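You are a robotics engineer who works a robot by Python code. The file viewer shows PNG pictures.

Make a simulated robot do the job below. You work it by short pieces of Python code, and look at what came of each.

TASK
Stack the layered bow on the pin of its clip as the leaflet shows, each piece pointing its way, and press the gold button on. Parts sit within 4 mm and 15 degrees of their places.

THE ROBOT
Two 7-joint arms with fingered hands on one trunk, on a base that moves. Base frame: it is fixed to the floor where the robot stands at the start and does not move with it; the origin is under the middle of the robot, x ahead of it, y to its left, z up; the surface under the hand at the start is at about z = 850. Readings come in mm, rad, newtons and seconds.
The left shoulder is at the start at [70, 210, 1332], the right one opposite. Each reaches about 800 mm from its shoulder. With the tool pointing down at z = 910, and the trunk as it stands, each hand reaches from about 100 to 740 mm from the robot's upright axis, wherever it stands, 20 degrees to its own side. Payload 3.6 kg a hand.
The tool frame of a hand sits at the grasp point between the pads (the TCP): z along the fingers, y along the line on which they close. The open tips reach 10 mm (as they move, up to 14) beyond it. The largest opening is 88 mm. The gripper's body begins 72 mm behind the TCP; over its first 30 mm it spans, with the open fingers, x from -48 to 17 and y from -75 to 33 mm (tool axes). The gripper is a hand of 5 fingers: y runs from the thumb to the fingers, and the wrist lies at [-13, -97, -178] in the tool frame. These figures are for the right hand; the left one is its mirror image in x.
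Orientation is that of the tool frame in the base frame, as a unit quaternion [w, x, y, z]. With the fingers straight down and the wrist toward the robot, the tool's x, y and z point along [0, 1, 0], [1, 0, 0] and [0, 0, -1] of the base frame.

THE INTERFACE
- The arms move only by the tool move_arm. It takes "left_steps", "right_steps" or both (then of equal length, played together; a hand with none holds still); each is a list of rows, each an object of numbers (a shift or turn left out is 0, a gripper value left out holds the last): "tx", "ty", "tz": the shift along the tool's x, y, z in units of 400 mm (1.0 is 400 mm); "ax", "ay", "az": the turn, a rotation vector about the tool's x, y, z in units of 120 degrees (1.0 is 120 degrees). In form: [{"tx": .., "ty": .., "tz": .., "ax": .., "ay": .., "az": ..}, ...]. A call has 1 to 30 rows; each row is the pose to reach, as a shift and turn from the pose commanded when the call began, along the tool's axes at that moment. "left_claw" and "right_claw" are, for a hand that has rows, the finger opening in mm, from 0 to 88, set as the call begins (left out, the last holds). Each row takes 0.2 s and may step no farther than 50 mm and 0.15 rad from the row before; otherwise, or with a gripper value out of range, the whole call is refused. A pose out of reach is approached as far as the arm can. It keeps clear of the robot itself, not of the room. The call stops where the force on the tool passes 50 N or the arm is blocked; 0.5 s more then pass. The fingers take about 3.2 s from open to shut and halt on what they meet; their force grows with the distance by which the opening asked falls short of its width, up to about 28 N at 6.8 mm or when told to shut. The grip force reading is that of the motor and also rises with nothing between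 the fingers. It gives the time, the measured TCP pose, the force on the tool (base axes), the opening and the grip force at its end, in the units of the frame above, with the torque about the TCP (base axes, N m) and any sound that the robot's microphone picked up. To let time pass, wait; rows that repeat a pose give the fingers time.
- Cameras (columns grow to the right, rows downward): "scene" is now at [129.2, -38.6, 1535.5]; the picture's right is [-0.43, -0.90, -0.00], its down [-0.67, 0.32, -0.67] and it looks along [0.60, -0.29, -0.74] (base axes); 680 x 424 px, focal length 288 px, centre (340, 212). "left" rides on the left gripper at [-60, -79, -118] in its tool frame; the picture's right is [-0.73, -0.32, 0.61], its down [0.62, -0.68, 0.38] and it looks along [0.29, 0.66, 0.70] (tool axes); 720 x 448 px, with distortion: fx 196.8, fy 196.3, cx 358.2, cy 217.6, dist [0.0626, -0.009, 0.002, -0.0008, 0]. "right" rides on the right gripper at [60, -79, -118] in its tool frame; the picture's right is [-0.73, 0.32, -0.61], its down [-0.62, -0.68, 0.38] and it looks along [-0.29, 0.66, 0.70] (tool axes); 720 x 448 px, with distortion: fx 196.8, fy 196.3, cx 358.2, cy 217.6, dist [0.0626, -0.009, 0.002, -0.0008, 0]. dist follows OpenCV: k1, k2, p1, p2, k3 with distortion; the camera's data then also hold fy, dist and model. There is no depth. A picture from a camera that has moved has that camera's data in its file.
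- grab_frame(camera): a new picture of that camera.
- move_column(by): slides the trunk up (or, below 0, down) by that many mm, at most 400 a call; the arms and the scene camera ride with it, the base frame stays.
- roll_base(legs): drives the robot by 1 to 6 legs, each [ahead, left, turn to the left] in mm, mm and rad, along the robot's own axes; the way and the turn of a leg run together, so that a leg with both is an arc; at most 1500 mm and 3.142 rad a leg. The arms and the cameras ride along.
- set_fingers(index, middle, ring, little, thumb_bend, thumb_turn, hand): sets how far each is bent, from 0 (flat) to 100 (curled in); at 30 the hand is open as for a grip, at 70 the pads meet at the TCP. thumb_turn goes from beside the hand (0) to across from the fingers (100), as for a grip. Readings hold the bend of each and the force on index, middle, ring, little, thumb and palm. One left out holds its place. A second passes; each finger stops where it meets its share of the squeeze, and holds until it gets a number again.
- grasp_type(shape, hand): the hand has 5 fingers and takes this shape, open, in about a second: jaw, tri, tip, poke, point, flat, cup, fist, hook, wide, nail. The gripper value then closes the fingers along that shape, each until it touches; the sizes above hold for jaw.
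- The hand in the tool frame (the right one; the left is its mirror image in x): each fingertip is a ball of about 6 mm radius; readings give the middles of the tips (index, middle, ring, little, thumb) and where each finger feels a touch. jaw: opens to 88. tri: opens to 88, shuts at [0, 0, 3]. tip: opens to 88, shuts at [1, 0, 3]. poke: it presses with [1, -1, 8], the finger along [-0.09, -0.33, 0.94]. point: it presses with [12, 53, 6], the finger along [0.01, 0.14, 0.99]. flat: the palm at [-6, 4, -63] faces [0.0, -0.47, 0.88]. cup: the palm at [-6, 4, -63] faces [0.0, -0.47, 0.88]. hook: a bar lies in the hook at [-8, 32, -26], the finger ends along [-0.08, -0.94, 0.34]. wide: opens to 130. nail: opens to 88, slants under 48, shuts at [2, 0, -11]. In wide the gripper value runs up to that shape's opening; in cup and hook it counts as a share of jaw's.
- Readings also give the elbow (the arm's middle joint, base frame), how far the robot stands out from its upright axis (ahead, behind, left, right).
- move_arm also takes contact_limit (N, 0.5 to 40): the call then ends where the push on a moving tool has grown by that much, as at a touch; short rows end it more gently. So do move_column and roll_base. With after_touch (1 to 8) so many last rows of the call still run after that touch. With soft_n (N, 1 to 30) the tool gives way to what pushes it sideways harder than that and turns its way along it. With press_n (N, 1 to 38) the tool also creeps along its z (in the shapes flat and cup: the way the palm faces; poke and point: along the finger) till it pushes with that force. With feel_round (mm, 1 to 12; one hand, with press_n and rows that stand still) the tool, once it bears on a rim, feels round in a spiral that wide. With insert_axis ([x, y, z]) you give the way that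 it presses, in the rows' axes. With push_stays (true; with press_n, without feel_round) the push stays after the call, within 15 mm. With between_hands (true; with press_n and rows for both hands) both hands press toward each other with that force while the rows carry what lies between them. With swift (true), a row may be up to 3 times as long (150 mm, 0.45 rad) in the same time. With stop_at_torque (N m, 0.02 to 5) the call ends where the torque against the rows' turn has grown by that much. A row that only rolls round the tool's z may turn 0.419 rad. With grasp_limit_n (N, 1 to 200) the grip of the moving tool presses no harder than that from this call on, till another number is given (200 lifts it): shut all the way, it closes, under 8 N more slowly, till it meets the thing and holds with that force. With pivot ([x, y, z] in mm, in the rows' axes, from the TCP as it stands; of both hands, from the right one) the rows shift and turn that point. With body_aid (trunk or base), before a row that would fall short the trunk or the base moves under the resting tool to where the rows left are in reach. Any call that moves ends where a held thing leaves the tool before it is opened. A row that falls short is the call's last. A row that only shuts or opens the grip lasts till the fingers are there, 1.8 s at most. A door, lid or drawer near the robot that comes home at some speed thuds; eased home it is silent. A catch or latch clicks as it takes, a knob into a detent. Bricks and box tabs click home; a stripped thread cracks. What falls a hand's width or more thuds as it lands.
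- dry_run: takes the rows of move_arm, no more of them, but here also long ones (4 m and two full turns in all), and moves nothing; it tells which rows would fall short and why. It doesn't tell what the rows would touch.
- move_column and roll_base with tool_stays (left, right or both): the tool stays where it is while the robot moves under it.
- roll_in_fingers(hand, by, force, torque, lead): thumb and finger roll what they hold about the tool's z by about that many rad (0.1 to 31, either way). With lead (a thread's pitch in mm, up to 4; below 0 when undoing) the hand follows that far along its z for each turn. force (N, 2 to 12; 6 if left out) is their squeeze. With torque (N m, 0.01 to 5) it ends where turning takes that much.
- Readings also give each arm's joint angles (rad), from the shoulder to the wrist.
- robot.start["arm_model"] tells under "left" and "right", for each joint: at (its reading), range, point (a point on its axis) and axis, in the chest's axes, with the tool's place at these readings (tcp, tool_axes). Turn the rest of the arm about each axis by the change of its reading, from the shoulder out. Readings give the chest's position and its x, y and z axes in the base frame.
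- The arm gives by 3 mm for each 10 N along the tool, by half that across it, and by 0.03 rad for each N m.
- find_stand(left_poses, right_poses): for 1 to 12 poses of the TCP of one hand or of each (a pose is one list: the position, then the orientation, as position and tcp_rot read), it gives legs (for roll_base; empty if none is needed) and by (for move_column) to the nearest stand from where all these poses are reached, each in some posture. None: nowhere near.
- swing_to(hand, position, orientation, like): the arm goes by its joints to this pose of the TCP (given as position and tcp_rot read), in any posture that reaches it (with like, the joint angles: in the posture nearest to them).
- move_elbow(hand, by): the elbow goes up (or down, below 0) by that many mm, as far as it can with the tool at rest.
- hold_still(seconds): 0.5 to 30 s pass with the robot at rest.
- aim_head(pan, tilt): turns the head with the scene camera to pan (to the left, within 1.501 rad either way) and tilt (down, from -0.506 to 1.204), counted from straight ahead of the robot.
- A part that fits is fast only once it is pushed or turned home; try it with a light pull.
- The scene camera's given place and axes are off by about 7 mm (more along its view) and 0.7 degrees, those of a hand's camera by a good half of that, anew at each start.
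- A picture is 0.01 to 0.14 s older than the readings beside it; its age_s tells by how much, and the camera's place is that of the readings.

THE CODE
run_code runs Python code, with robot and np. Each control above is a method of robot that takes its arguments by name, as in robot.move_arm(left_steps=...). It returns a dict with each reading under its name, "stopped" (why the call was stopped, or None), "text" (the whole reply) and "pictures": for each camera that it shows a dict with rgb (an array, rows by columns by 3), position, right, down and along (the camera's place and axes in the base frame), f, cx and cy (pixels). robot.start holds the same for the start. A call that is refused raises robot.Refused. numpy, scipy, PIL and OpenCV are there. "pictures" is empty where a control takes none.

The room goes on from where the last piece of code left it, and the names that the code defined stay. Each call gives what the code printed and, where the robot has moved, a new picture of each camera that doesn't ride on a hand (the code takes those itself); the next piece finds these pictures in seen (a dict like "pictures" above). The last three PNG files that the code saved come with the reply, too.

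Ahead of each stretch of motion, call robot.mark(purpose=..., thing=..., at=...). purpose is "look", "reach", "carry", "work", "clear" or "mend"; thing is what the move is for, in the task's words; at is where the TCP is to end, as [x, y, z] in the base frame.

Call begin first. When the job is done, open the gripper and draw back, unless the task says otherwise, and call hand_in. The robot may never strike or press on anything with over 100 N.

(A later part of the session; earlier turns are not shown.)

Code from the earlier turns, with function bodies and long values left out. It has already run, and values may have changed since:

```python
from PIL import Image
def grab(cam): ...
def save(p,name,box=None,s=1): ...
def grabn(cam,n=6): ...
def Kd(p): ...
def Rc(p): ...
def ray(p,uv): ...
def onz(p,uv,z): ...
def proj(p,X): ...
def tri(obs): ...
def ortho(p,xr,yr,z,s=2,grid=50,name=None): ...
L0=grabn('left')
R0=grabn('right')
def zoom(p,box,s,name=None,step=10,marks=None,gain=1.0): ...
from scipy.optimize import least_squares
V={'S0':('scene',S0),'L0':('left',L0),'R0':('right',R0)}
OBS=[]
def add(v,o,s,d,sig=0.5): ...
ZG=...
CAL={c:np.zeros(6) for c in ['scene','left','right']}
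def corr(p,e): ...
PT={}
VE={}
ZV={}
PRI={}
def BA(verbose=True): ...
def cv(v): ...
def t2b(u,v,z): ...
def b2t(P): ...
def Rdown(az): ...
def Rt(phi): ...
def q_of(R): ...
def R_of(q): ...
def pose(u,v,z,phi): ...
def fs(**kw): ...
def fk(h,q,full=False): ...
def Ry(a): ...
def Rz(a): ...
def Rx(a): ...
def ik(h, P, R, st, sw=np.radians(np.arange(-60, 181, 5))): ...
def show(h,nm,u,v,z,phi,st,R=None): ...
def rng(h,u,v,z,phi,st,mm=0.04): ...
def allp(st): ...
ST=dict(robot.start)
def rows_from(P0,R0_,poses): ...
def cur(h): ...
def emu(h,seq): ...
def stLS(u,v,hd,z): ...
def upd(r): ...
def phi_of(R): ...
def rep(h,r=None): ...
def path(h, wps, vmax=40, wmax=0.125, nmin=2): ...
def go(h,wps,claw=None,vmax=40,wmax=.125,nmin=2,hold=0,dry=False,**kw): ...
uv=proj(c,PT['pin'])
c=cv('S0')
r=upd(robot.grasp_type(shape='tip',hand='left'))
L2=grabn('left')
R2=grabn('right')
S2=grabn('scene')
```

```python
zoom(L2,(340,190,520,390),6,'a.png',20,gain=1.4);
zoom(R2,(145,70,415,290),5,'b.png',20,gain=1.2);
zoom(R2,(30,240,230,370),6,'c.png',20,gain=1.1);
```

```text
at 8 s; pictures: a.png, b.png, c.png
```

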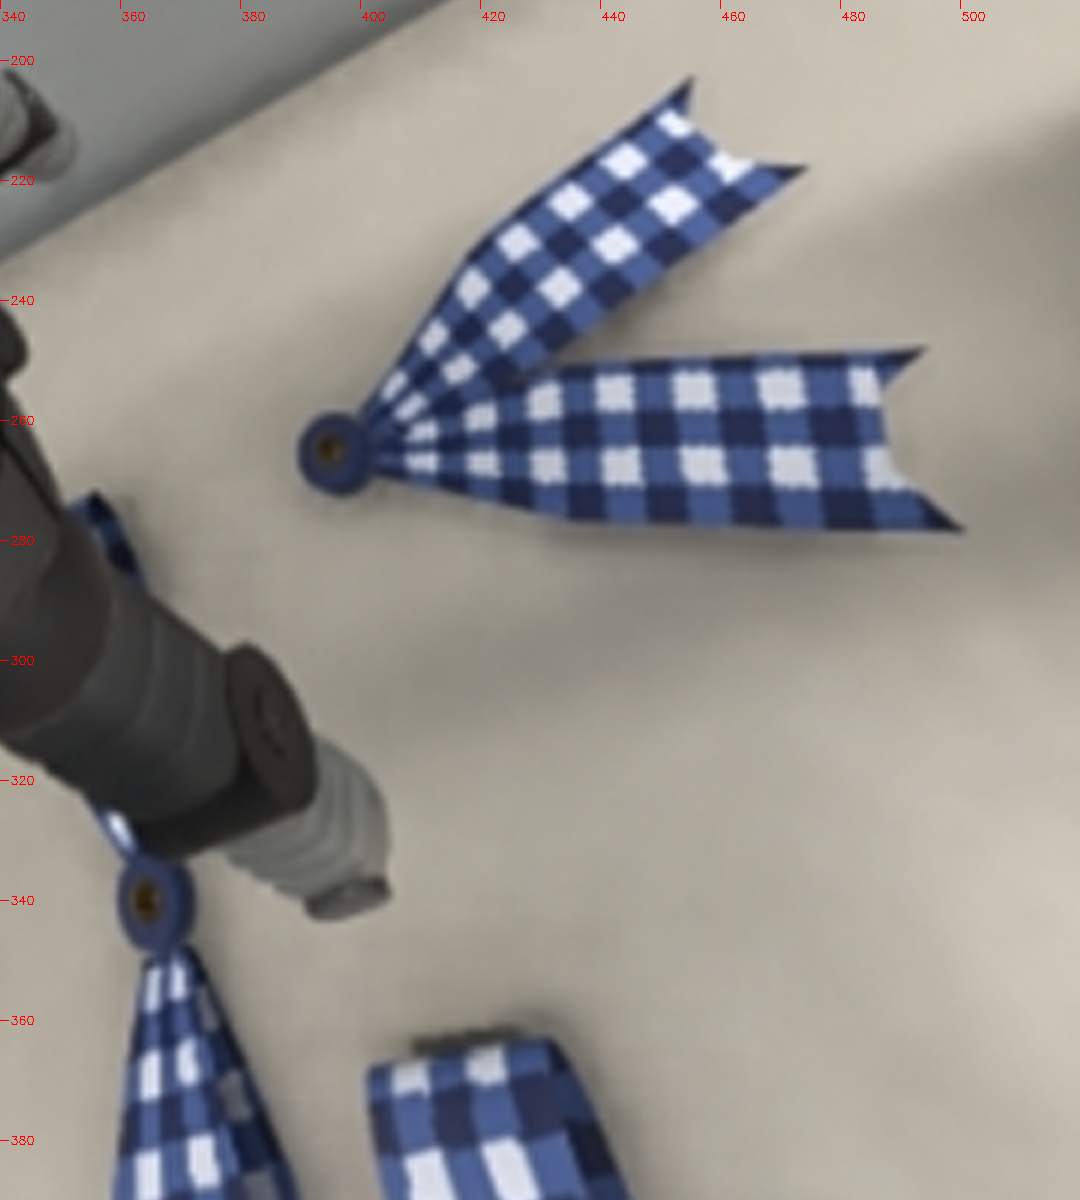

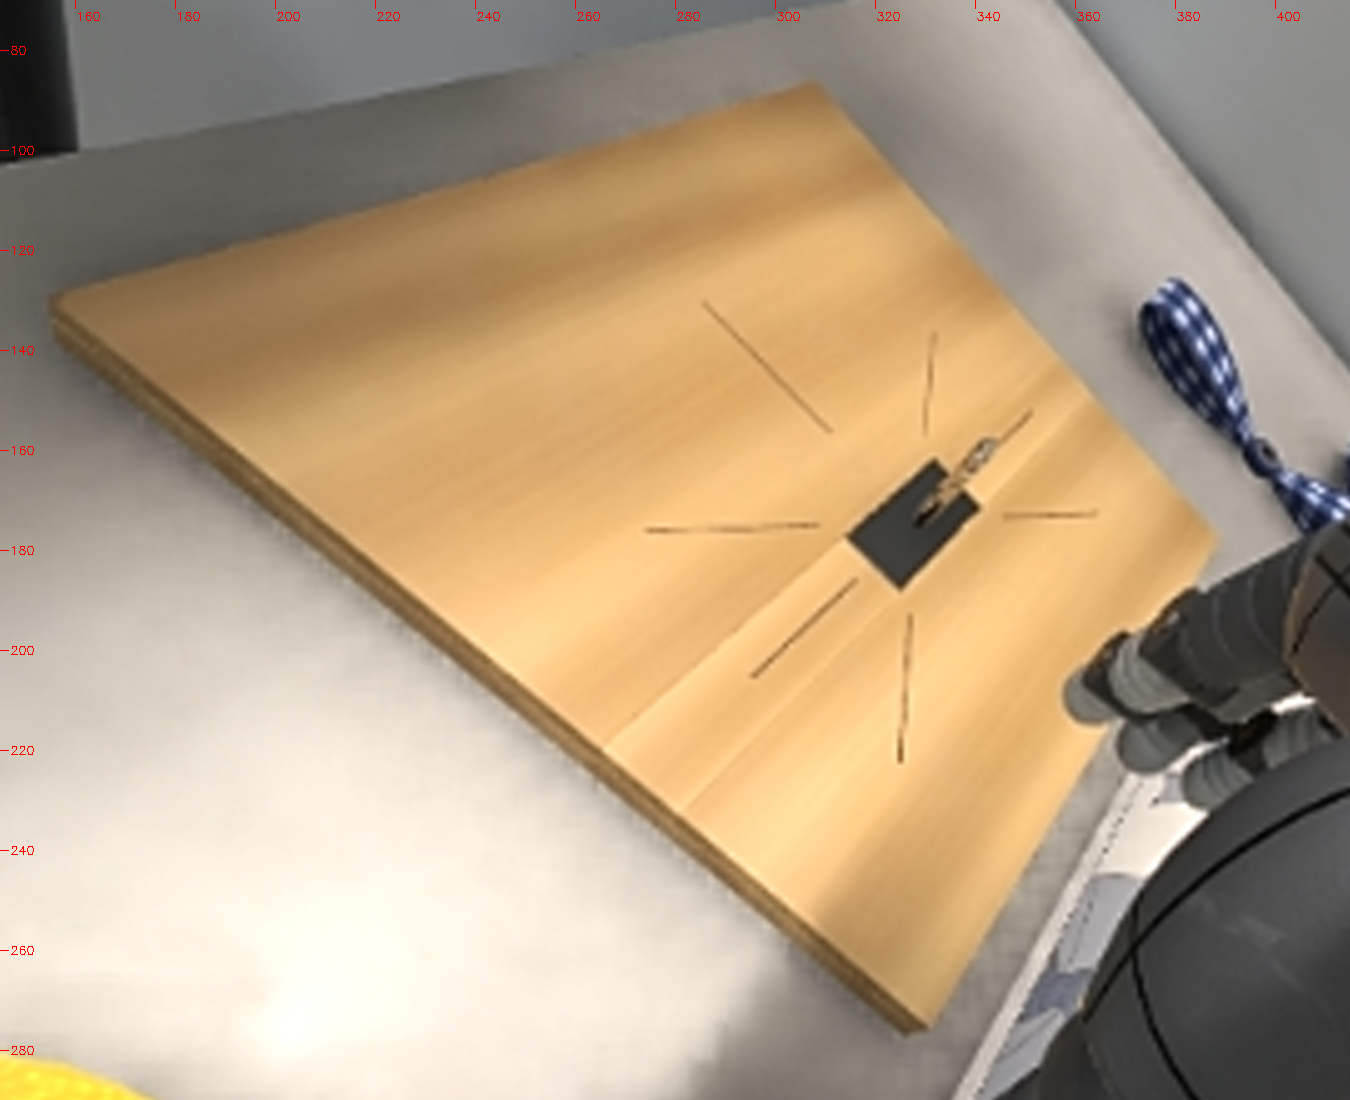

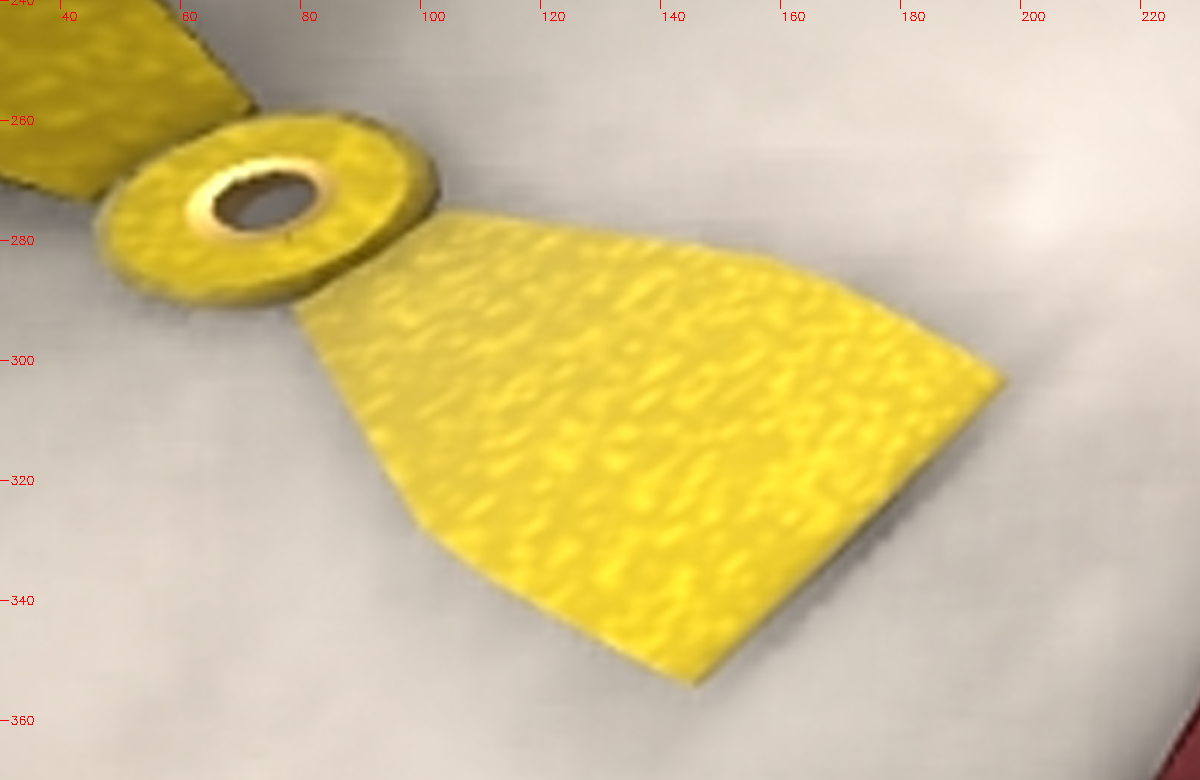

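```python
add('L2',(340,190),6,dict(hT=(329,449),hA=(148,902),t1=(694,73),t2=(811,167),t3=(932,346),t4=(968,531)))
add('R2',(145,70),5,dict(bNR=(51,296),bNL=(816,81),bFL=(1219,540),bFR=(931,1025),cNL=(935,457),cFL=(982,509),cNR=(845,536),cFR=(900,592),o270=(702,299),i270=(834,434),o210=(935,332),i210=(925,436),o180=(1034,410),
  i150=(1003,517),o150=(1099,513),o330=(644,531),i330=(821,524),i0=(858,578),o0=(751,678),i30=(911,613),o30=(900,764),pin=(987,447),hB=(1266,454)))
add('R2',(30,240),6,dict(hY=(262,198)))
import inspect
def BA(verbose=True,sv=(.8,2.5)):
    names=sorted({o[1] for o in OBS});vs=list(V);cams=list(CAL);gs=list(ZG)
    x0=[CAL[c] for c in cams]+[VE.get(v,np.zeros(6)) for v in vs]
    for n in names:
        if n not in PT:
            ob=[(corr(V[o[0]][1],CAL[V[o[0]][0]]),o[2]) for o in OBS if o[1]==n]
            PT[n]=tri(ob)[0] if len(ob)>1 else onz(ob[0][0],ob[0][1],860)
    x0=np.concatenate(x0+[PT[n] for n in names]+[[ZV.get(g,858) for g in gs]])
    nc=6*len(cams);nv=6*len(vs)
    byv={v:([names.index(o[1]) for o in OBS if o[0]==v],np.array([o[2] for o in OBS if o[0]==v]),np.array([o[3] for o in OBS if o[0]==v])) for v in vs}
    def f(x):
        C=x[:nc].reshape(-1,6);E=x[nc:nc+nv].reshape(-1,6);P=x[nc+nv:nc+nv+3*len(names)].reshape(-1,3);Z=x[nc+nv+3*len(names):]
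        r=[]
        for i,v in enumerate(vs):
            idx,uv,sg=byv[v]
            if len(idx): r.append(((proj(corr(V[v][1],C[cams.index(V[v][0])]+E[i]),P[idx])-uv)/sg[:,None]).ravel())
            r.append(E[i]/np.repeat(sv,3))
        for c,e in zip(cams,C): r.append(e/(np.array([4,4,7,7,7,7])*(1 if c=='scene' else .6)))
        for g,z in zip(gs,Z): r.append([(P[names.index(n),2]-z)/.2 for n in ZG[g] if n in names])
        for g,(z,sg) in PRI.items(): r.append([(Z[gs.index(g)]-z)/sg])
        r.append((P[:,2]-870)/1000)
        return np.concatenate(r)
    s=least_squares(f,x0,loss='soft_l1',f_scale=2);x=s.x
    for i,c in enumerate(cams):CAL[c]=x[6*i:6*i+6]
    for i,v in enumerate(vs):VE[v]=x[nc+6*i:nc+6*i+6]
    cov=np.linalg.inv(s.jac.T@s.jac);sd=np.sqrt(np.diag(cov))
    for i,n in enumerate(names):PT[n]=x[nc+nv+3*i:nc+nv+3*i+3]
    for i,g in enumerate(gs):ZV[g]=float(x[nc+nv+3*len(names)+i])
    print('cost',s.cost,CAL,'sd',sd[6:18].round(1),ZV)
    print({v:VE[v].round(1) for v in vs[-4:]})
    if verbose:
        for i,n in enumerate(names):
            if verbose is True or n in verbose: print(n,PT[n],b2t(PT[n])[:2],'sd',sd[nc+nv+3*i:nc+nv+3*i+3].round(1),[(o[0],tuple(float(t) for t in np.round(proj(cv(o[0]),PT[n])-o[2],1))) for o in OBS if o[1]==n])
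BA(['pin','hT','hA','hB','hY','t1','t2','t3','t4'])
c=cv('R2');P=PT['hY'];ortho(c,(P[0]-20,P[0]+20),(P[1]-20,P[1]+20),P[2],15,5,'a.png')
c=cv('L0');P=PT['hB'];ortho(c,(P[0]-20,P[0]+20),(P[1]-20,P[1]+20),P[2],15,5,'b.png')
c=cv('L0');P=PT['hT'];ortho(c,(P[0]-25,P[0]+20),(P[1]-20,P[1]+20),P[2],15,5,'c.png');
c=cv('R1');print(np.linalg.norm(proj(c,PT['pin']+[0,3,-5])-proj(c,PT['pin']-[0,3,5]))*6)
```

```text
cost 29.40833354490872 {'scene': array([-5.8 ,  4.81, -6.96, -8.63,  2.28,  1.96]), 'left': array([-0.68, -1.28,  1.78, -0.5 , -1.44,  0.83]), 'right': array([ 2.73,  0.91,  6.15,  1.39,  0.03, -1.27])} sd [1.8 1.7 2.4 3.1 3.6 3.1 1.6 1.3 2.  2.4 2.4 2.5] {'board': 863.3141169303447, 'clip': 862.8943422318681, 'hub': 858.1479827182818}
{'R0': array([ 0.2,  0.3,  0.2, -0.5, -0.2, -0.3]), 'R1': array([-0. , -0.3,  0.4,  1. ,  0. ,  0.2]), 'L2': array([-0.5,  0.5,  0.4, -1.2, -1.8,  0.6]), 'R2': array([ 0.1,  0.1, -0.4,  0. ,  0.1, -0.4])}
hA [739.18  51.96 858.15] [238.86 317.44] sd [2.2 1.9 2.7] [('S0', (0.1, 0.3)), ('R0', (0.0, -0.2)), ('L0', (0.1, 0.1)), ('L2', (-0.0, -0.1))]
hB [587.67   4.72 858.12] [100.35 239.97] sd [1.7 1.6 2.7] [('S0', (0.1, -0.0)), ('R0', (-0.2, 0.0)), ('L0', (0.0, -0.2)), ('R2', (0.3, -0.1))]
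hT [808.54 -47.99 858.18] [327.33 233.93] sd [2.3 1.8 2.7] [('S0', (-0.2, -0.1)), ('R0', (0.6, 0.1)), ('L0', (-0.1, 0.4)), ('L2', (0.2, 0.2))]
hY [ 317.62 -449.43  858.14] [ -70.26 -260.1 ] sd [1.2 1.2 2.7] [('S0', (0.4, -0.1)), ('R0', (-0.0, -0.2)), ('R2', (-0.0, -0.1))]
pin [ 440.16 -209.48  909.11] [ 0.18 -0.05] sd [1.2 1.2 2.7] [('S0', (0.0, 0.3)), ('R0', (0.4, 0.1)), ('R1', (-0.4, 0.0)), ('R2', (1.0, -0.7))]
t1 [ 839.8  -181.06  850.82] [385.36 110.18] sd [2.7 1.8 3.3] [('S0', (0.0, -0.2)), ('L0', (-0.1, 0.0)), ('L2', (0.1, 0.1))]
t2 [ 801.78 -183.45  852.14] [348.65  99.99] sd [2.5 1.8 3.2] [('S0', (0.2, 0.0)), ('L0', (0.3, 0.1)), ('L2', (-0.4, -0.0))]
t3 [ 755.48 -174.23  851.13] [301.44  99.47] sd [2.2 1.7 3.1] [('S0', (0.8, -0.3)), ('L0', (0.2, 0.1)), ('L2', (-0.3, 0.1))]
t4 [ 723.38 -155.12  851.55] [266.1  111.55] sd [2.  1.7 3. ] [('S0', (-0.0, 0.1)), ('L0', (-0.2, -0.1)), ('L2', (0.2, 0.0))]
41.9392082854808
at 8 s; pictures: a.png, b.png, c.png
```

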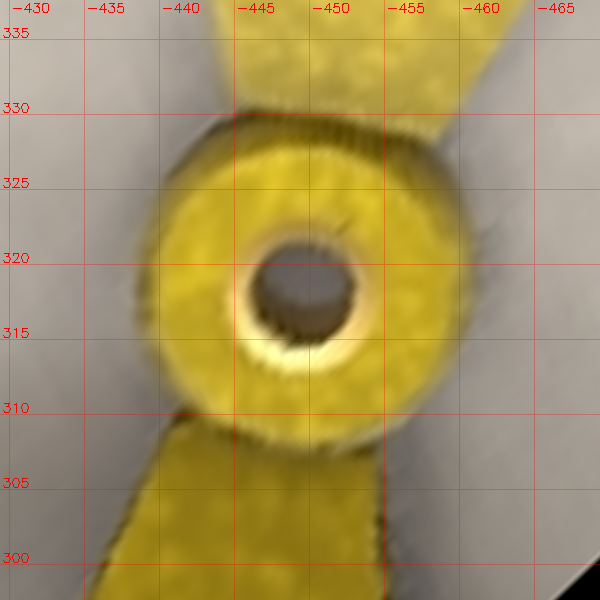

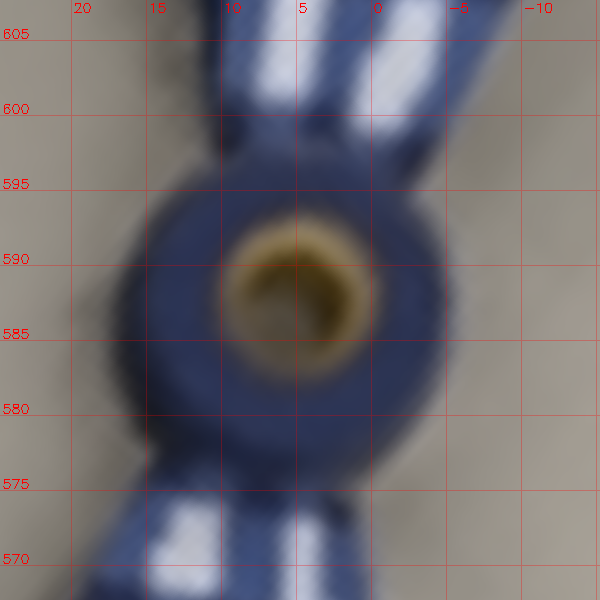

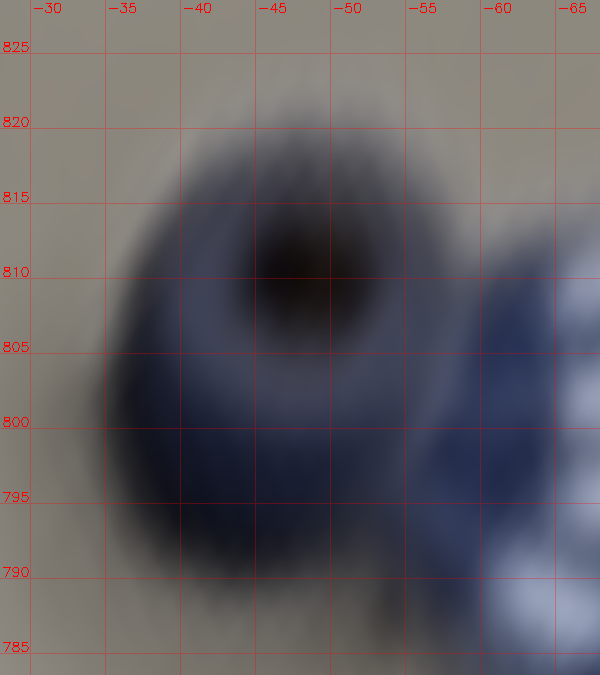

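```python
robot.mark(purpose='reach',thing='tails piece of the bow',at=[808.5,-47.5,861.])
r=go('left',[(t2b(327.5,234.5,882),Rt(0))],claw=38,vmax=28)
L3=grabn('left');V['L3']=('left',L3)
def tipsW(h): P,R=cur(h);return P+np.array(ST[h+'_fingertips'])@R.T
c=cv('L3')
zoom(L3,(300,170,640,330),4,'a.png',20,gain=1.4,marks=[proj(c,PT[n]) for n in PT]);
zoom(L3,(335,220,425,310),12,'b.png',10,gain=1.6,marks=[proj(c,PT['hT'])]+[tuple(proj(c,t))+((255,0,0),) for t in tipsW('left')]);
```

```text
left stop: None | t 11.4 P [807.  -47.5 884.6] tab [325.73 234.1  884.6 ] phi -0.0 z-axis [   -1.     2. -1000.] F [-0.6, -0.1, 0.2] w 38.2 gf 0.1 ff [0.0, 0.0, 0.1, 0.1, 0.0, 0.0]
   elbow [ -54.  246. 1150.] q [0.613, 0.185, -0.513, 0.859, 0.398, -0.724, 0.061] chest [179.3, -212.6, 1382.4] 
   tips [[-0.4, 24.2, 2.4], [7.1, -3.8, -39.5], [21.0, -5.4, -46.1], [29.7, -6.5, -52.3], [0.1, -25.8, 2.0]]
   >> left joints allow a turn about the tool's z of: [0.524, -1.047]
at 11 s; pictures: scene, a.png, b.png
```

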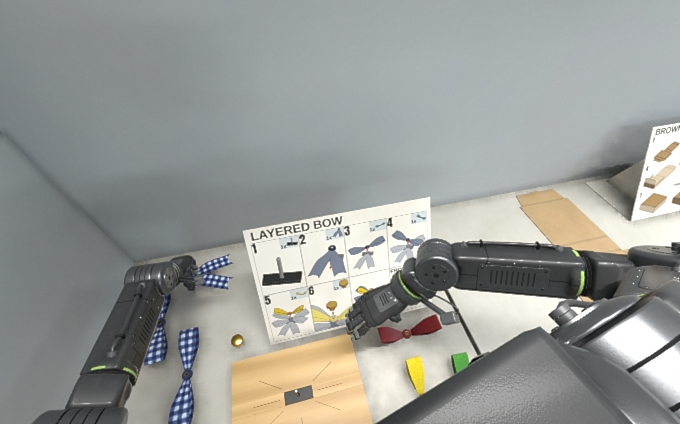

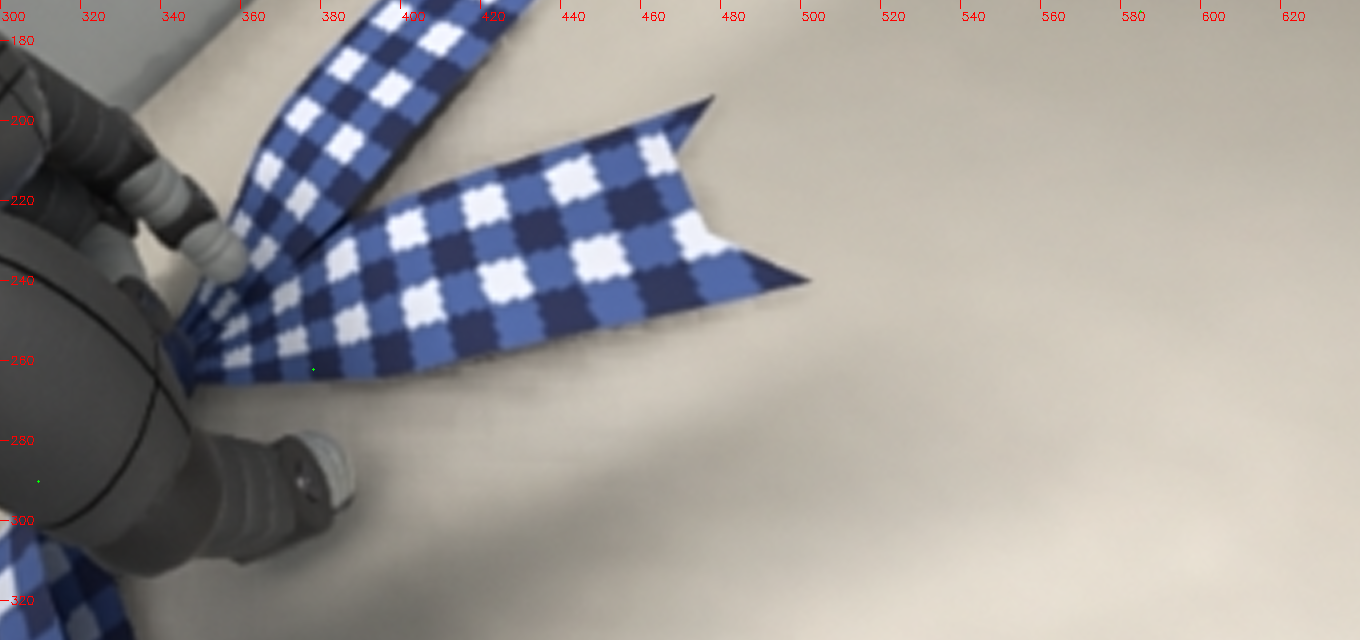

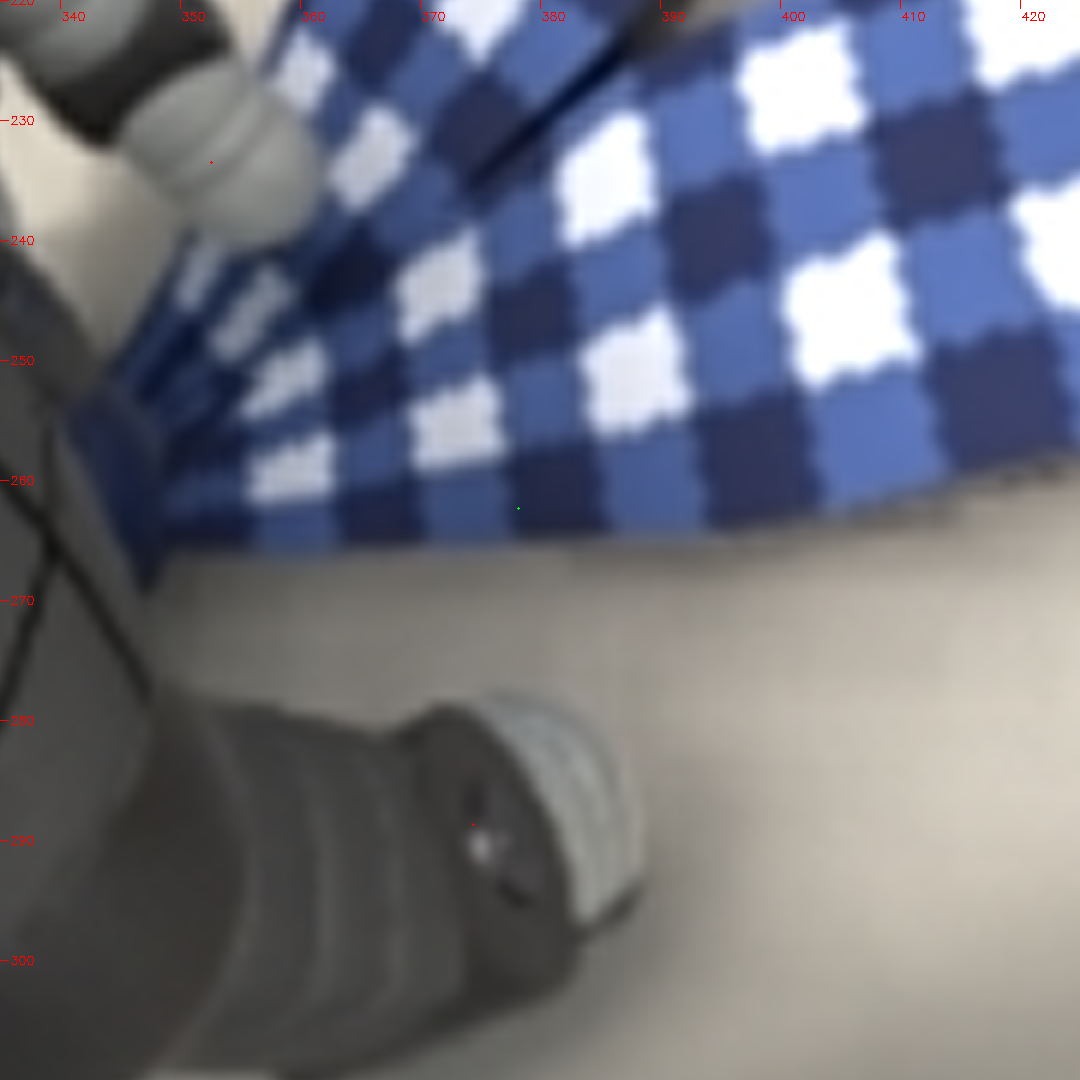

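```python
S3=grabn('scene');V['S2']=('scene',S2);V['S3']=('scene',S3)
a=zoom(S2,(120,230,300,424),4,None,20);b=zoom(S3,(120,230,300,424),4,None,20);Image.fromarray(np.hstack([a,b])).save('a.png')
L3b=grab('left');print(np.abs(L3b['rgb']-L3['rgb']).mean())
zoom(L3b,(0,0,720,448),2,'b.png',0,gain=1.3,marks=[proj(cv('L3'),PT[n]) for n in PT]);
ortho(cv('L3'),(680,920),(-220,80),852,4,20,'c.png');
```

```text
2.1432338
at 11 s; pictures: a.png, b.png, c.png
```

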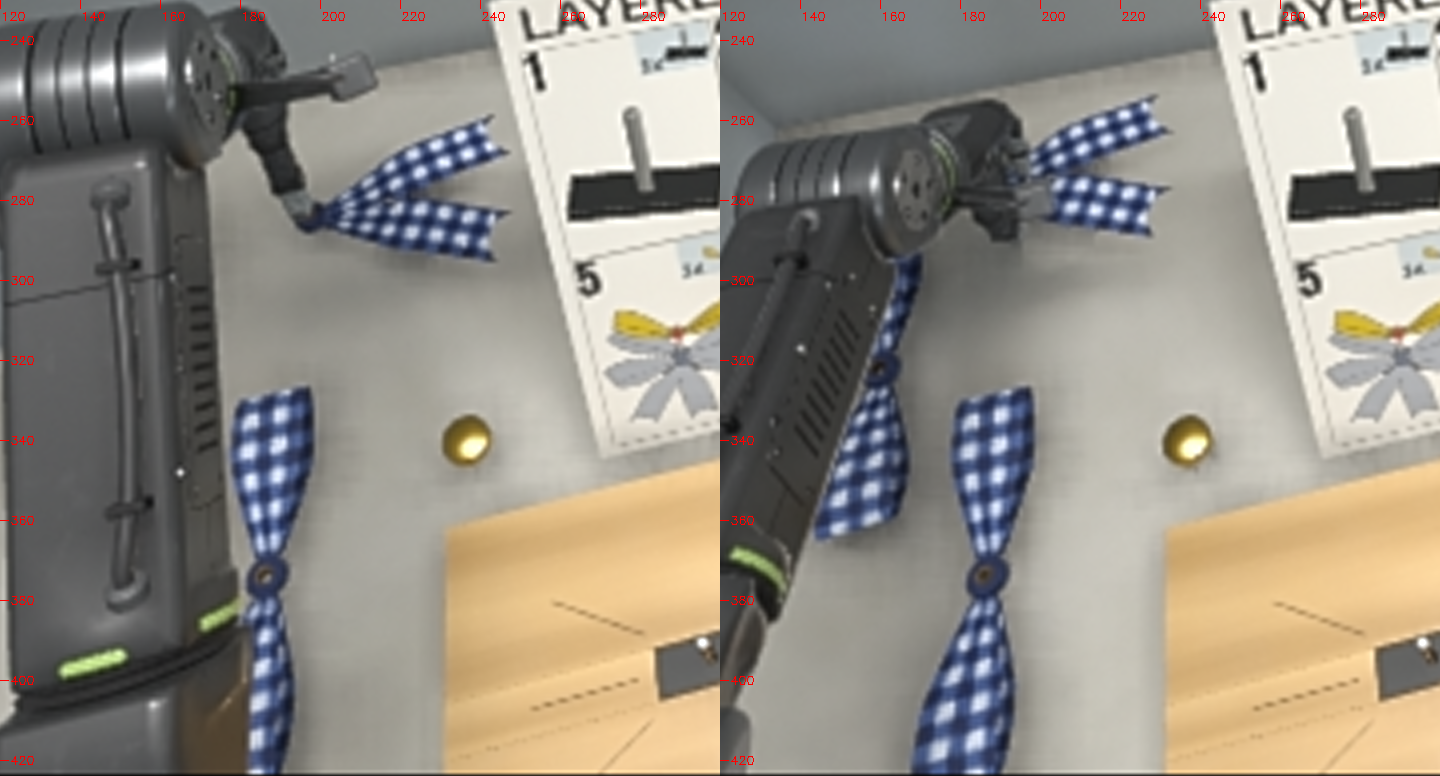

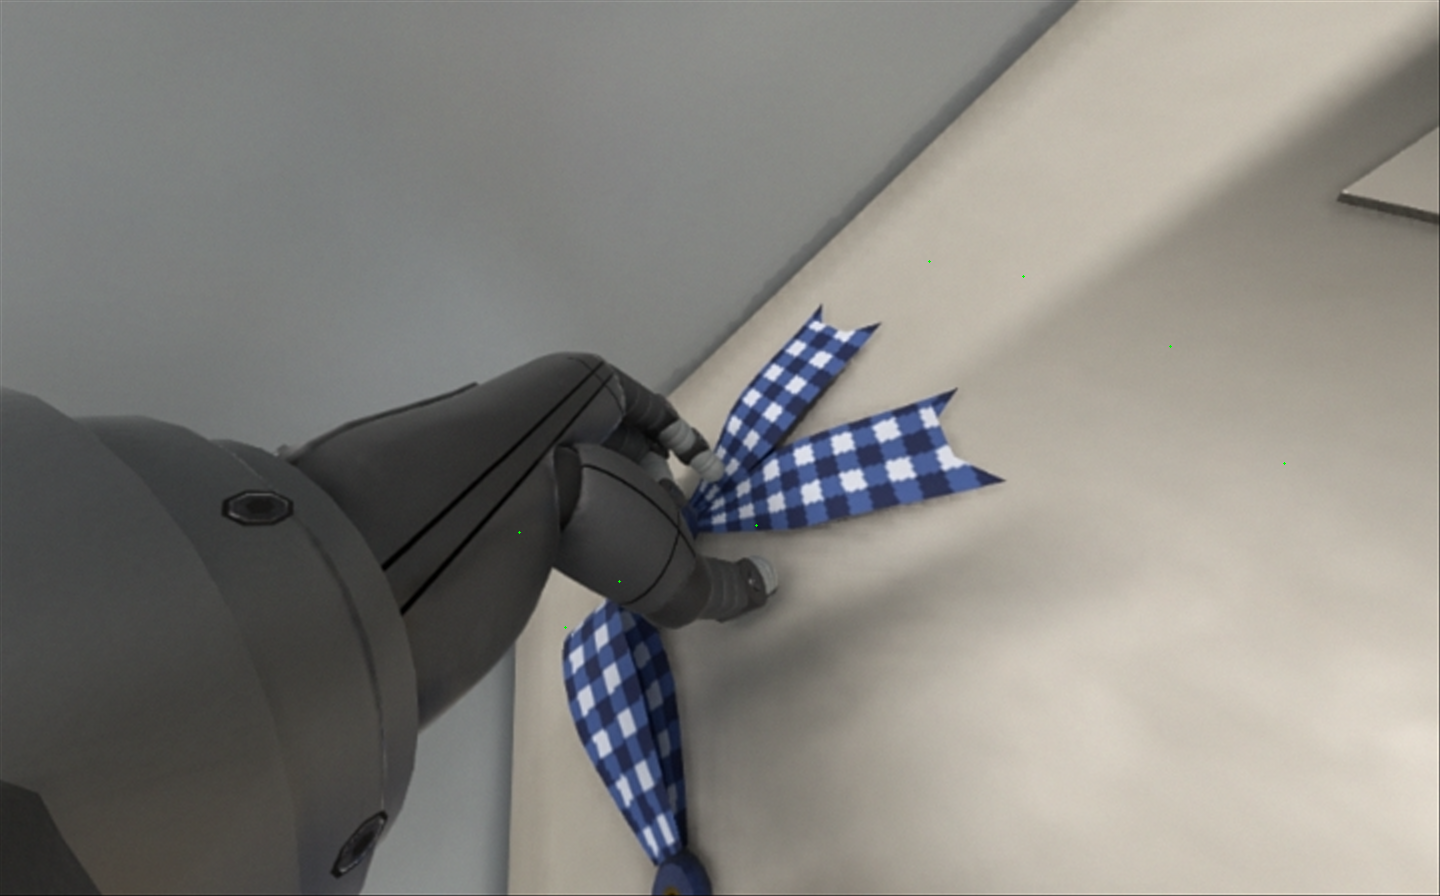

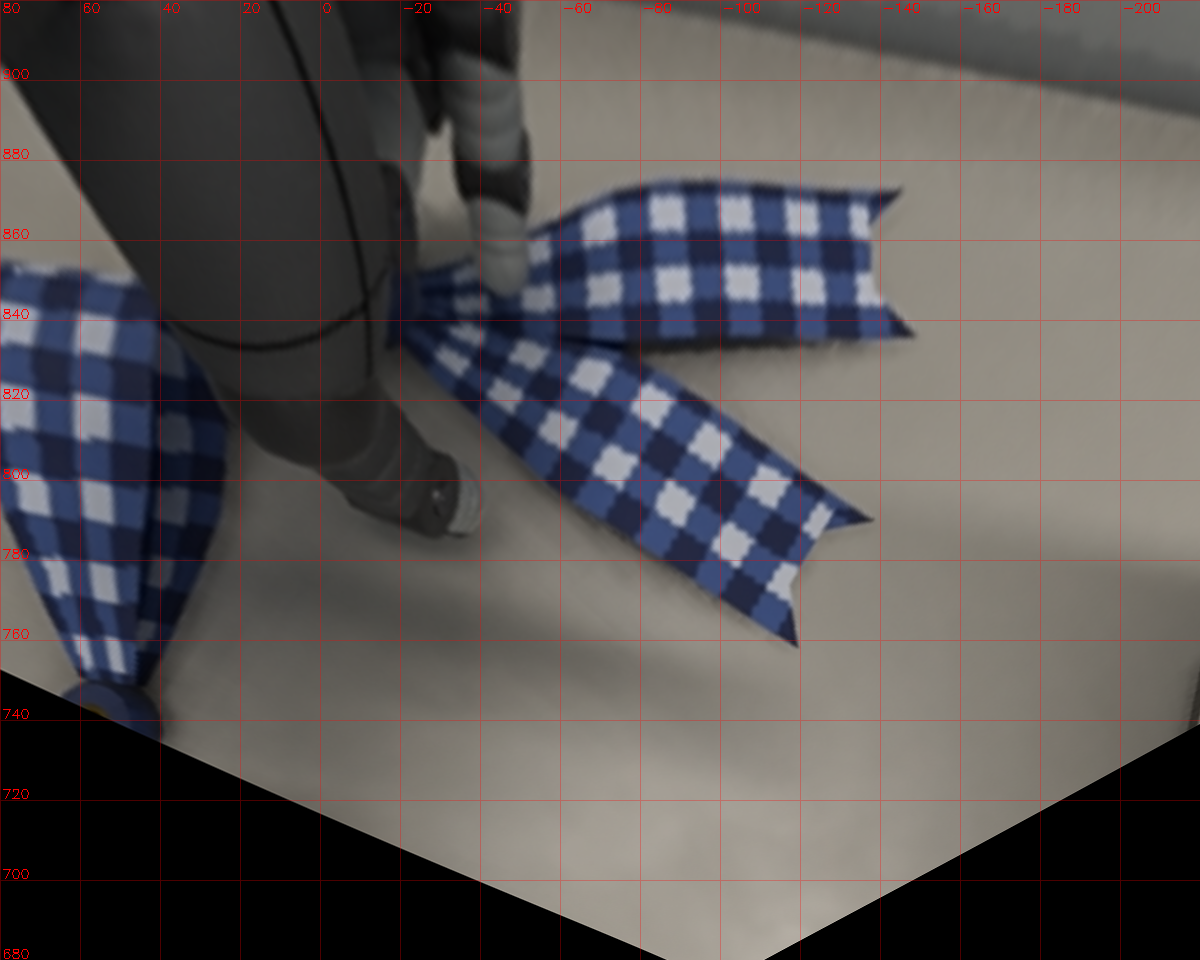

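```python
new=np.array([[920-186/4,80-906/4],[920-337/4,80-918/4],[920-521/4,80-876/4],[920-649/4,80-799/4]])
old=np.array([PT[n][:2] for n in ('t1','t2','t3','t4')]);print(new-old)
hT2=PT['hT']+np.r_[(new-old).mean(0),0];print(hT2,b2t(hT2))
robot.mark(purpose='reach',thing='tails piece of the bow',at=[float(hT2[0]),float(hT2[1]),859.])
r=upd(robot.move_column(by=-60,tool_stays='left'));rep('left',r)
CMD={h:cur(h) for h in ('left','right')}
u,v,_=b2t(hT2)
r=go('left',[(t2b(u+.8,v,876),Rt(0))],vmax=20)
def look(h,name,pts=(),g=1.6):
    p=grabn(h);V[name]=(h,p);c=cv(name)
    mk=[proj(c,q) for q in pts]+[tuple(proj(c,t))+((255,0,0),) for t in tipsW(h)[[0,4]]]
    zoom(p,(0,0,720,448),2,'a.png',0,gain=1.3,marks=[proj(c,PT[n]) for n in PT]);
    zoom(p,(325,215,415,305) if h=='left' else (301,215,391,305),12,'b.png',10,gain=g,marks=mk);return c
c=look('left','L4',[hT2])
```

```text
[[33.7  34.56]
 [33.97 33.95]
 [34.27 35.23]
 [34.37 35.37]]
[842.61 -13.22 858.18] [353.51 274.99 858.18]
left stop: None | t 13.0 P [806.1 -47.6 883.9] tab [324.87 233.81 883.9 ] phi 0.1 z-axis [   -1.     2. -1000.] F [-0.1, 0.1, 1.2] w 38.3 gf 0.1 ff [0.1, 0.0, 0.0, 0.1, 0.1, 0.1]
   elbow [ -64.  266. 1087.] q [0.59, 0.255, -0.501, 1.134, 0.386, -0.942, 0.133] chest [177.3, -212.3, 1321.2] 
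   tips [[-0.4, 24.2, 2.4], [7.1, -3.8, -39.5], [21.0, -5.4, -46.1], [29.7, -6.5, -52.3], [0.1, -25.8, 2.0]]
left stop: None | t 14.8 P [844.6 -15.2 875.6] tab [355.86 273.46 875.6 ] phi -0.1 z-axis [    3.    -3. -1000.] F [0.2, 0.9, 0.1] w 38.3 gf 0.0 ff [0.0, 0.1, 0.0, 0.0, 0.0, 0.0]
   elbow [ -29.  263. 1114.] q [0.737, 0.225, -0.483, 0.813, 0.513, -0.801, -0.051] chest [177.4, -212.2, 1321.2] 
   tips [[-0.4, 24.2, 2.4], [7.1, -3.8, -39.5], [21.0, -5.4, -46.1], [29.7, -6.5, -52.3], [0.1, -25.8, 2.0]]
   >> left joints allow a turn about the tool's z of: [0.349, -1.047]
at 15 s; pictures: scene, a.png, b.png
```

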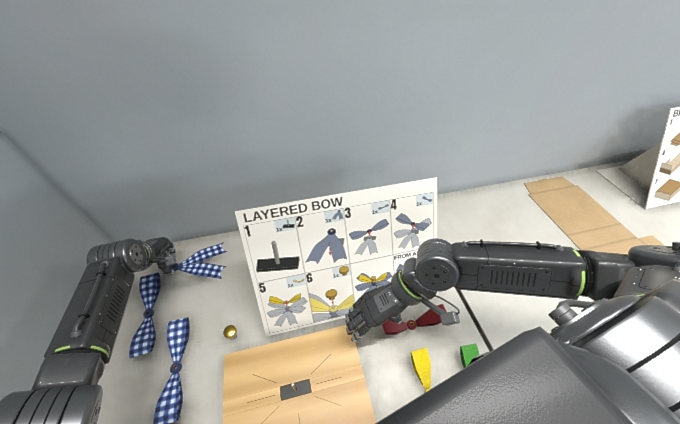

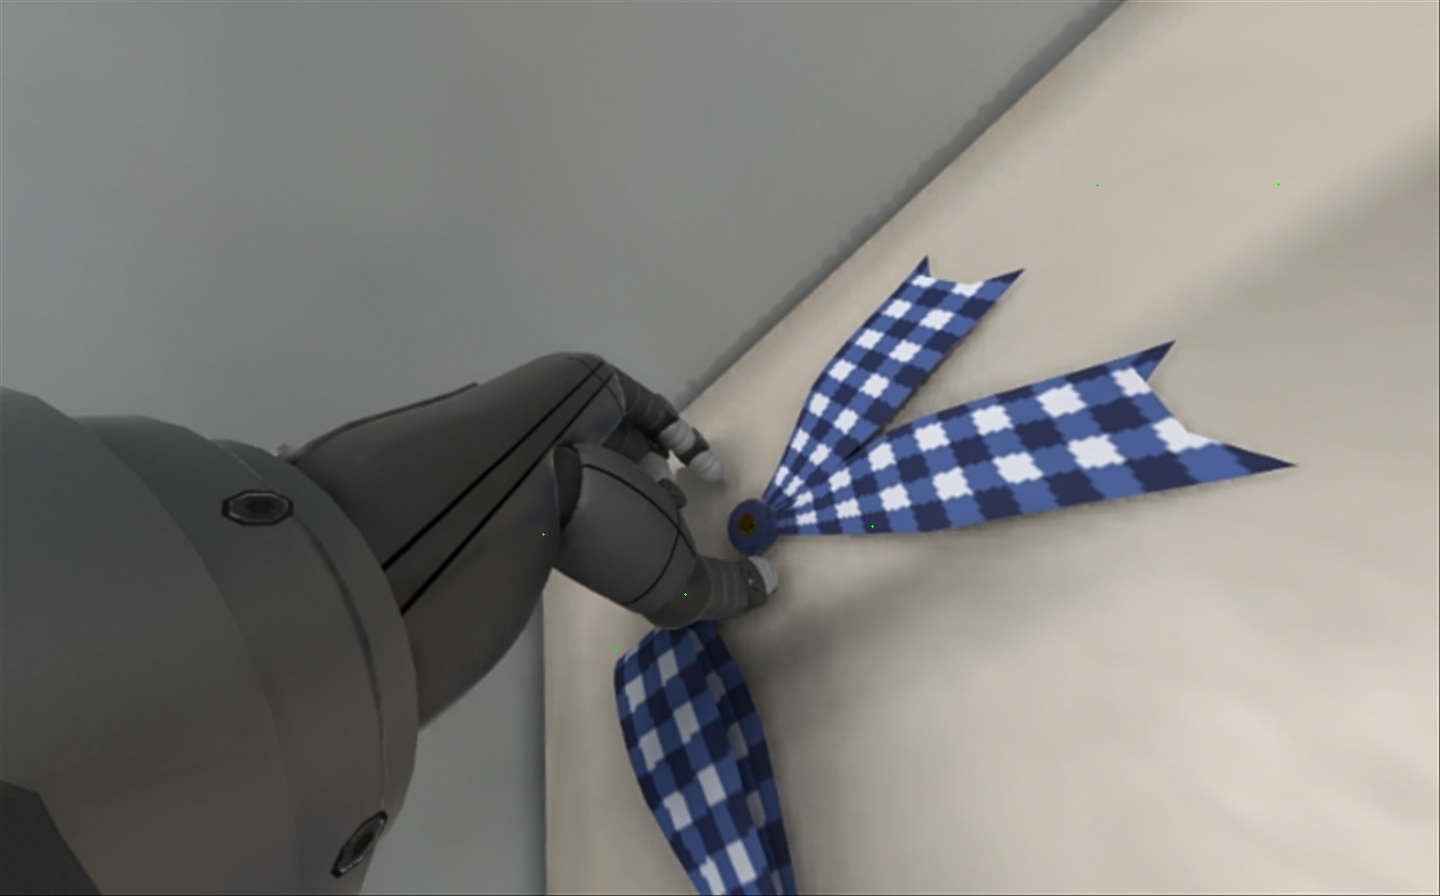

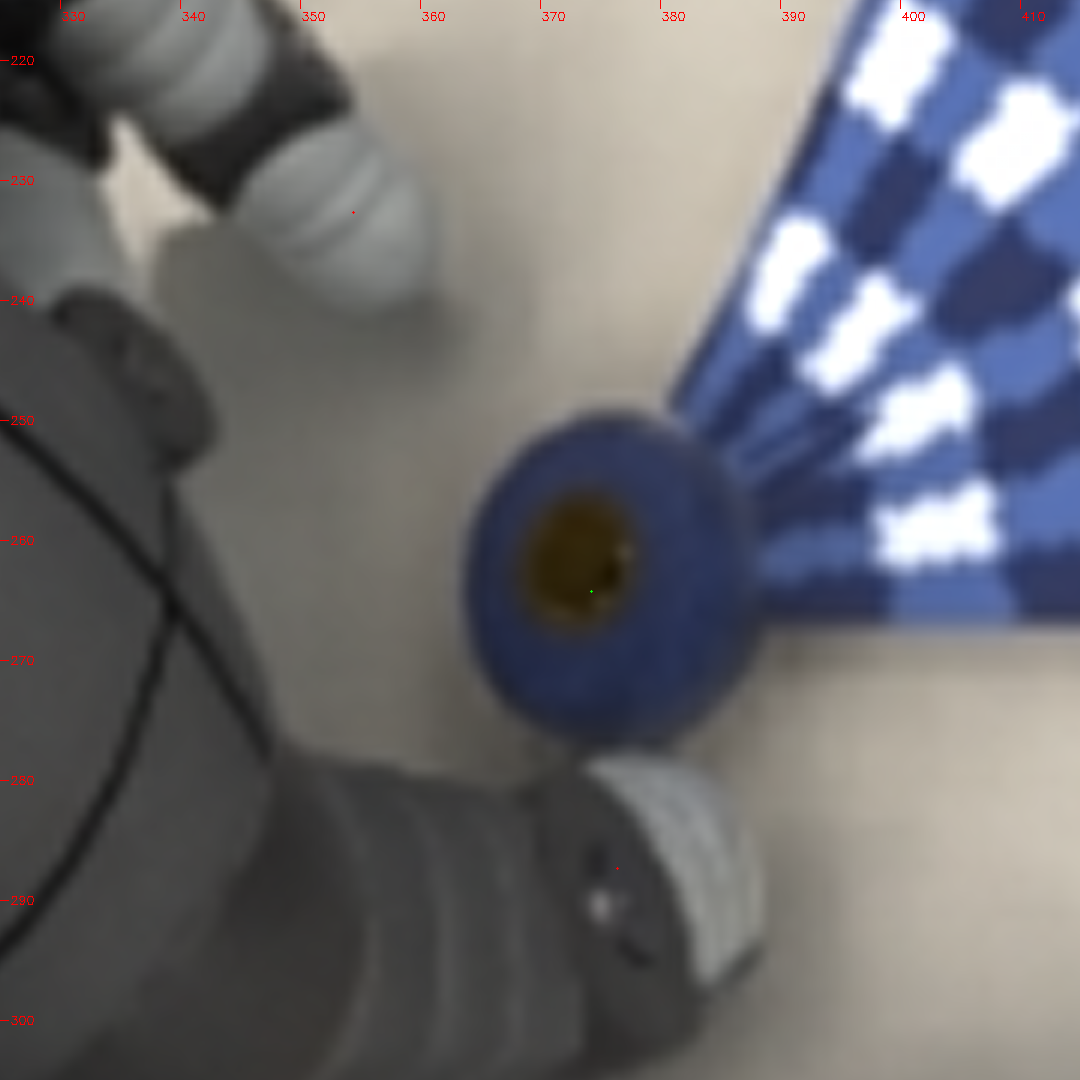

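```python
def toolcam(h):
    m=np.array([-1,1,1.]) if h=='left' else np.ones(3)
    p=dict(L0 if h=='left' else R0);p.pop('rgb')
    p['position']=np.array([60,-79,-118.])*m;p['along']=np.array([-.288,.657,.697])*m;p['down']=np.array([-.623,-.681,.384])*m;p['right']=np.cross(p['down'],p['along'])
    return p
for v,(P,R) in {'L0':(np.array(robot.start['left_position']),R_of(robot.start['left_tcp_rot'])),'L4':cur('left')}.items():
    p=V[v][1];print(R.T@(p['position']-P),(R.T@Rc(p)).T.round(3).tolist())
TC={h:corr(toolcam(h),CAL[h]) for h in ('left','right')}
print(proj(TC['left'],[-.4,24.2,2.4]),proj(TC['left'],[0,-25.8,2.2]))
print(proj(TC['left'],[-1.8,48.6,2.3]),proj(TC['left'],[.3,-50,.8]))
def tz(h,uv,z): return onz(TC[h],uv,z)
for z in (15,17,19): print(tz('left',(325+577/12,215+560/12),z))
zoom(L2,(325,190,425,360),7,'a.png',10,gain=1.6,marks=[proj(TC['left'],[-1.8,48.6,2.3]),proj(TC['left'],[.3,-50,.8])]);
```

```text
[ -59.77  -79.03 -117.45] [[-0.727, -0.322, 0.606], [0.623, -0.681, 0.385], [0.289, 0.658, 0.696]]
[ -59.57  -79.75 -116.8 ] [[-0.726, -0.323, 0.607], [0.623, -0.682, 0.383], [0.291, 0.656, 0.697]]
[354.78 234.43] [377.21 289.36]
[347.6  214.14] [391.72 328.19]
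[ 0.17  0.25 15.  ]
[ 1.07  1.41 17.  ]
[ 1.98  2.57 19.  ]
at 15 s; pictures: a.png
```

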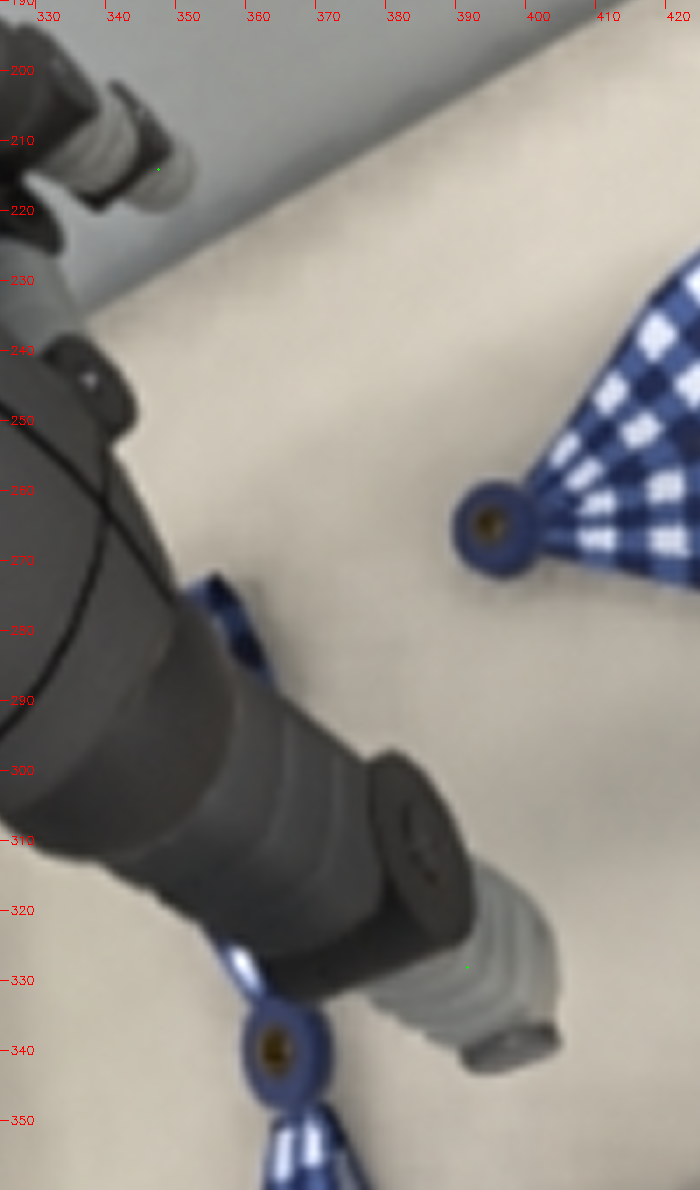

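```python
def rel(h,d,n=3,hold=0,claw=None,az=0,**kw):
    P,R=CMD[h];d=np.array(d,float);f=(1-np.cos(np.pi*np.arange(1,n+1)/n))/2 if kw.pop('ease',True) else np.arange(1,n+1)/n
    ps=[(P+R@d*t,R@Rz(np.radians(az)*t)) for t in f];ps+=[ps[-1]]*hold
    if claw is not None: kw[h+'_claw']=claw
    r=upd(robot.move_arm(**{h+'_steps':rows_from(P,R,ps)},**kw));Pn,Rn=ps[-1]
    if r['stopped'] or 'press_n' in kw: Pn=Pn.copy();Pn[2]=cur(h)[0][2]
    if 'feel_round' in kw or 'soft_n' in kw: Pn=cur(h)[0]
    CMD[h]=(Pn,Rn);rep(h,r);return r
r=rel('left',[.7,1.6,8],n=3,hold=3,press_n=3)
c=look('left','L5',[hT2])
```

```text
left stop: None | t 16.4 P [846.2 -13.5 860.6] tab [357.07 275.45 860.6 ] phi -0.1 z-axis [    3.    -3. -1000.] F [0.3, -0.2, 0.7] w 38.3 gf 0.1 ff [0.0, 0.0, 0.0, 0.1, 0.0, 0.0]
   elbow [ -23.  257. 1119.] q [0.761, 0.197, -0.483, 0.703, 0.534, -0.733, -0.098] chest [177.6, -212.4, 1321.2] 
   tips [[-0.4, 24.2, 2.4], [7.1, -3.8, -39.5], [21.0, -5.4, -46.1], [29.7, -6.5, -52.3], [0.1, -25.8, 2.0]]
   >> left_mean force: [0.38, 0.08, 0.06]
   >> right_mean force: [-0.14, 0.29, -0.32]
   >> left joints allow a turn about the tool's z of: [0.175, -0.873]
at 16 s; pictures: scene, a.png, b.png
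```

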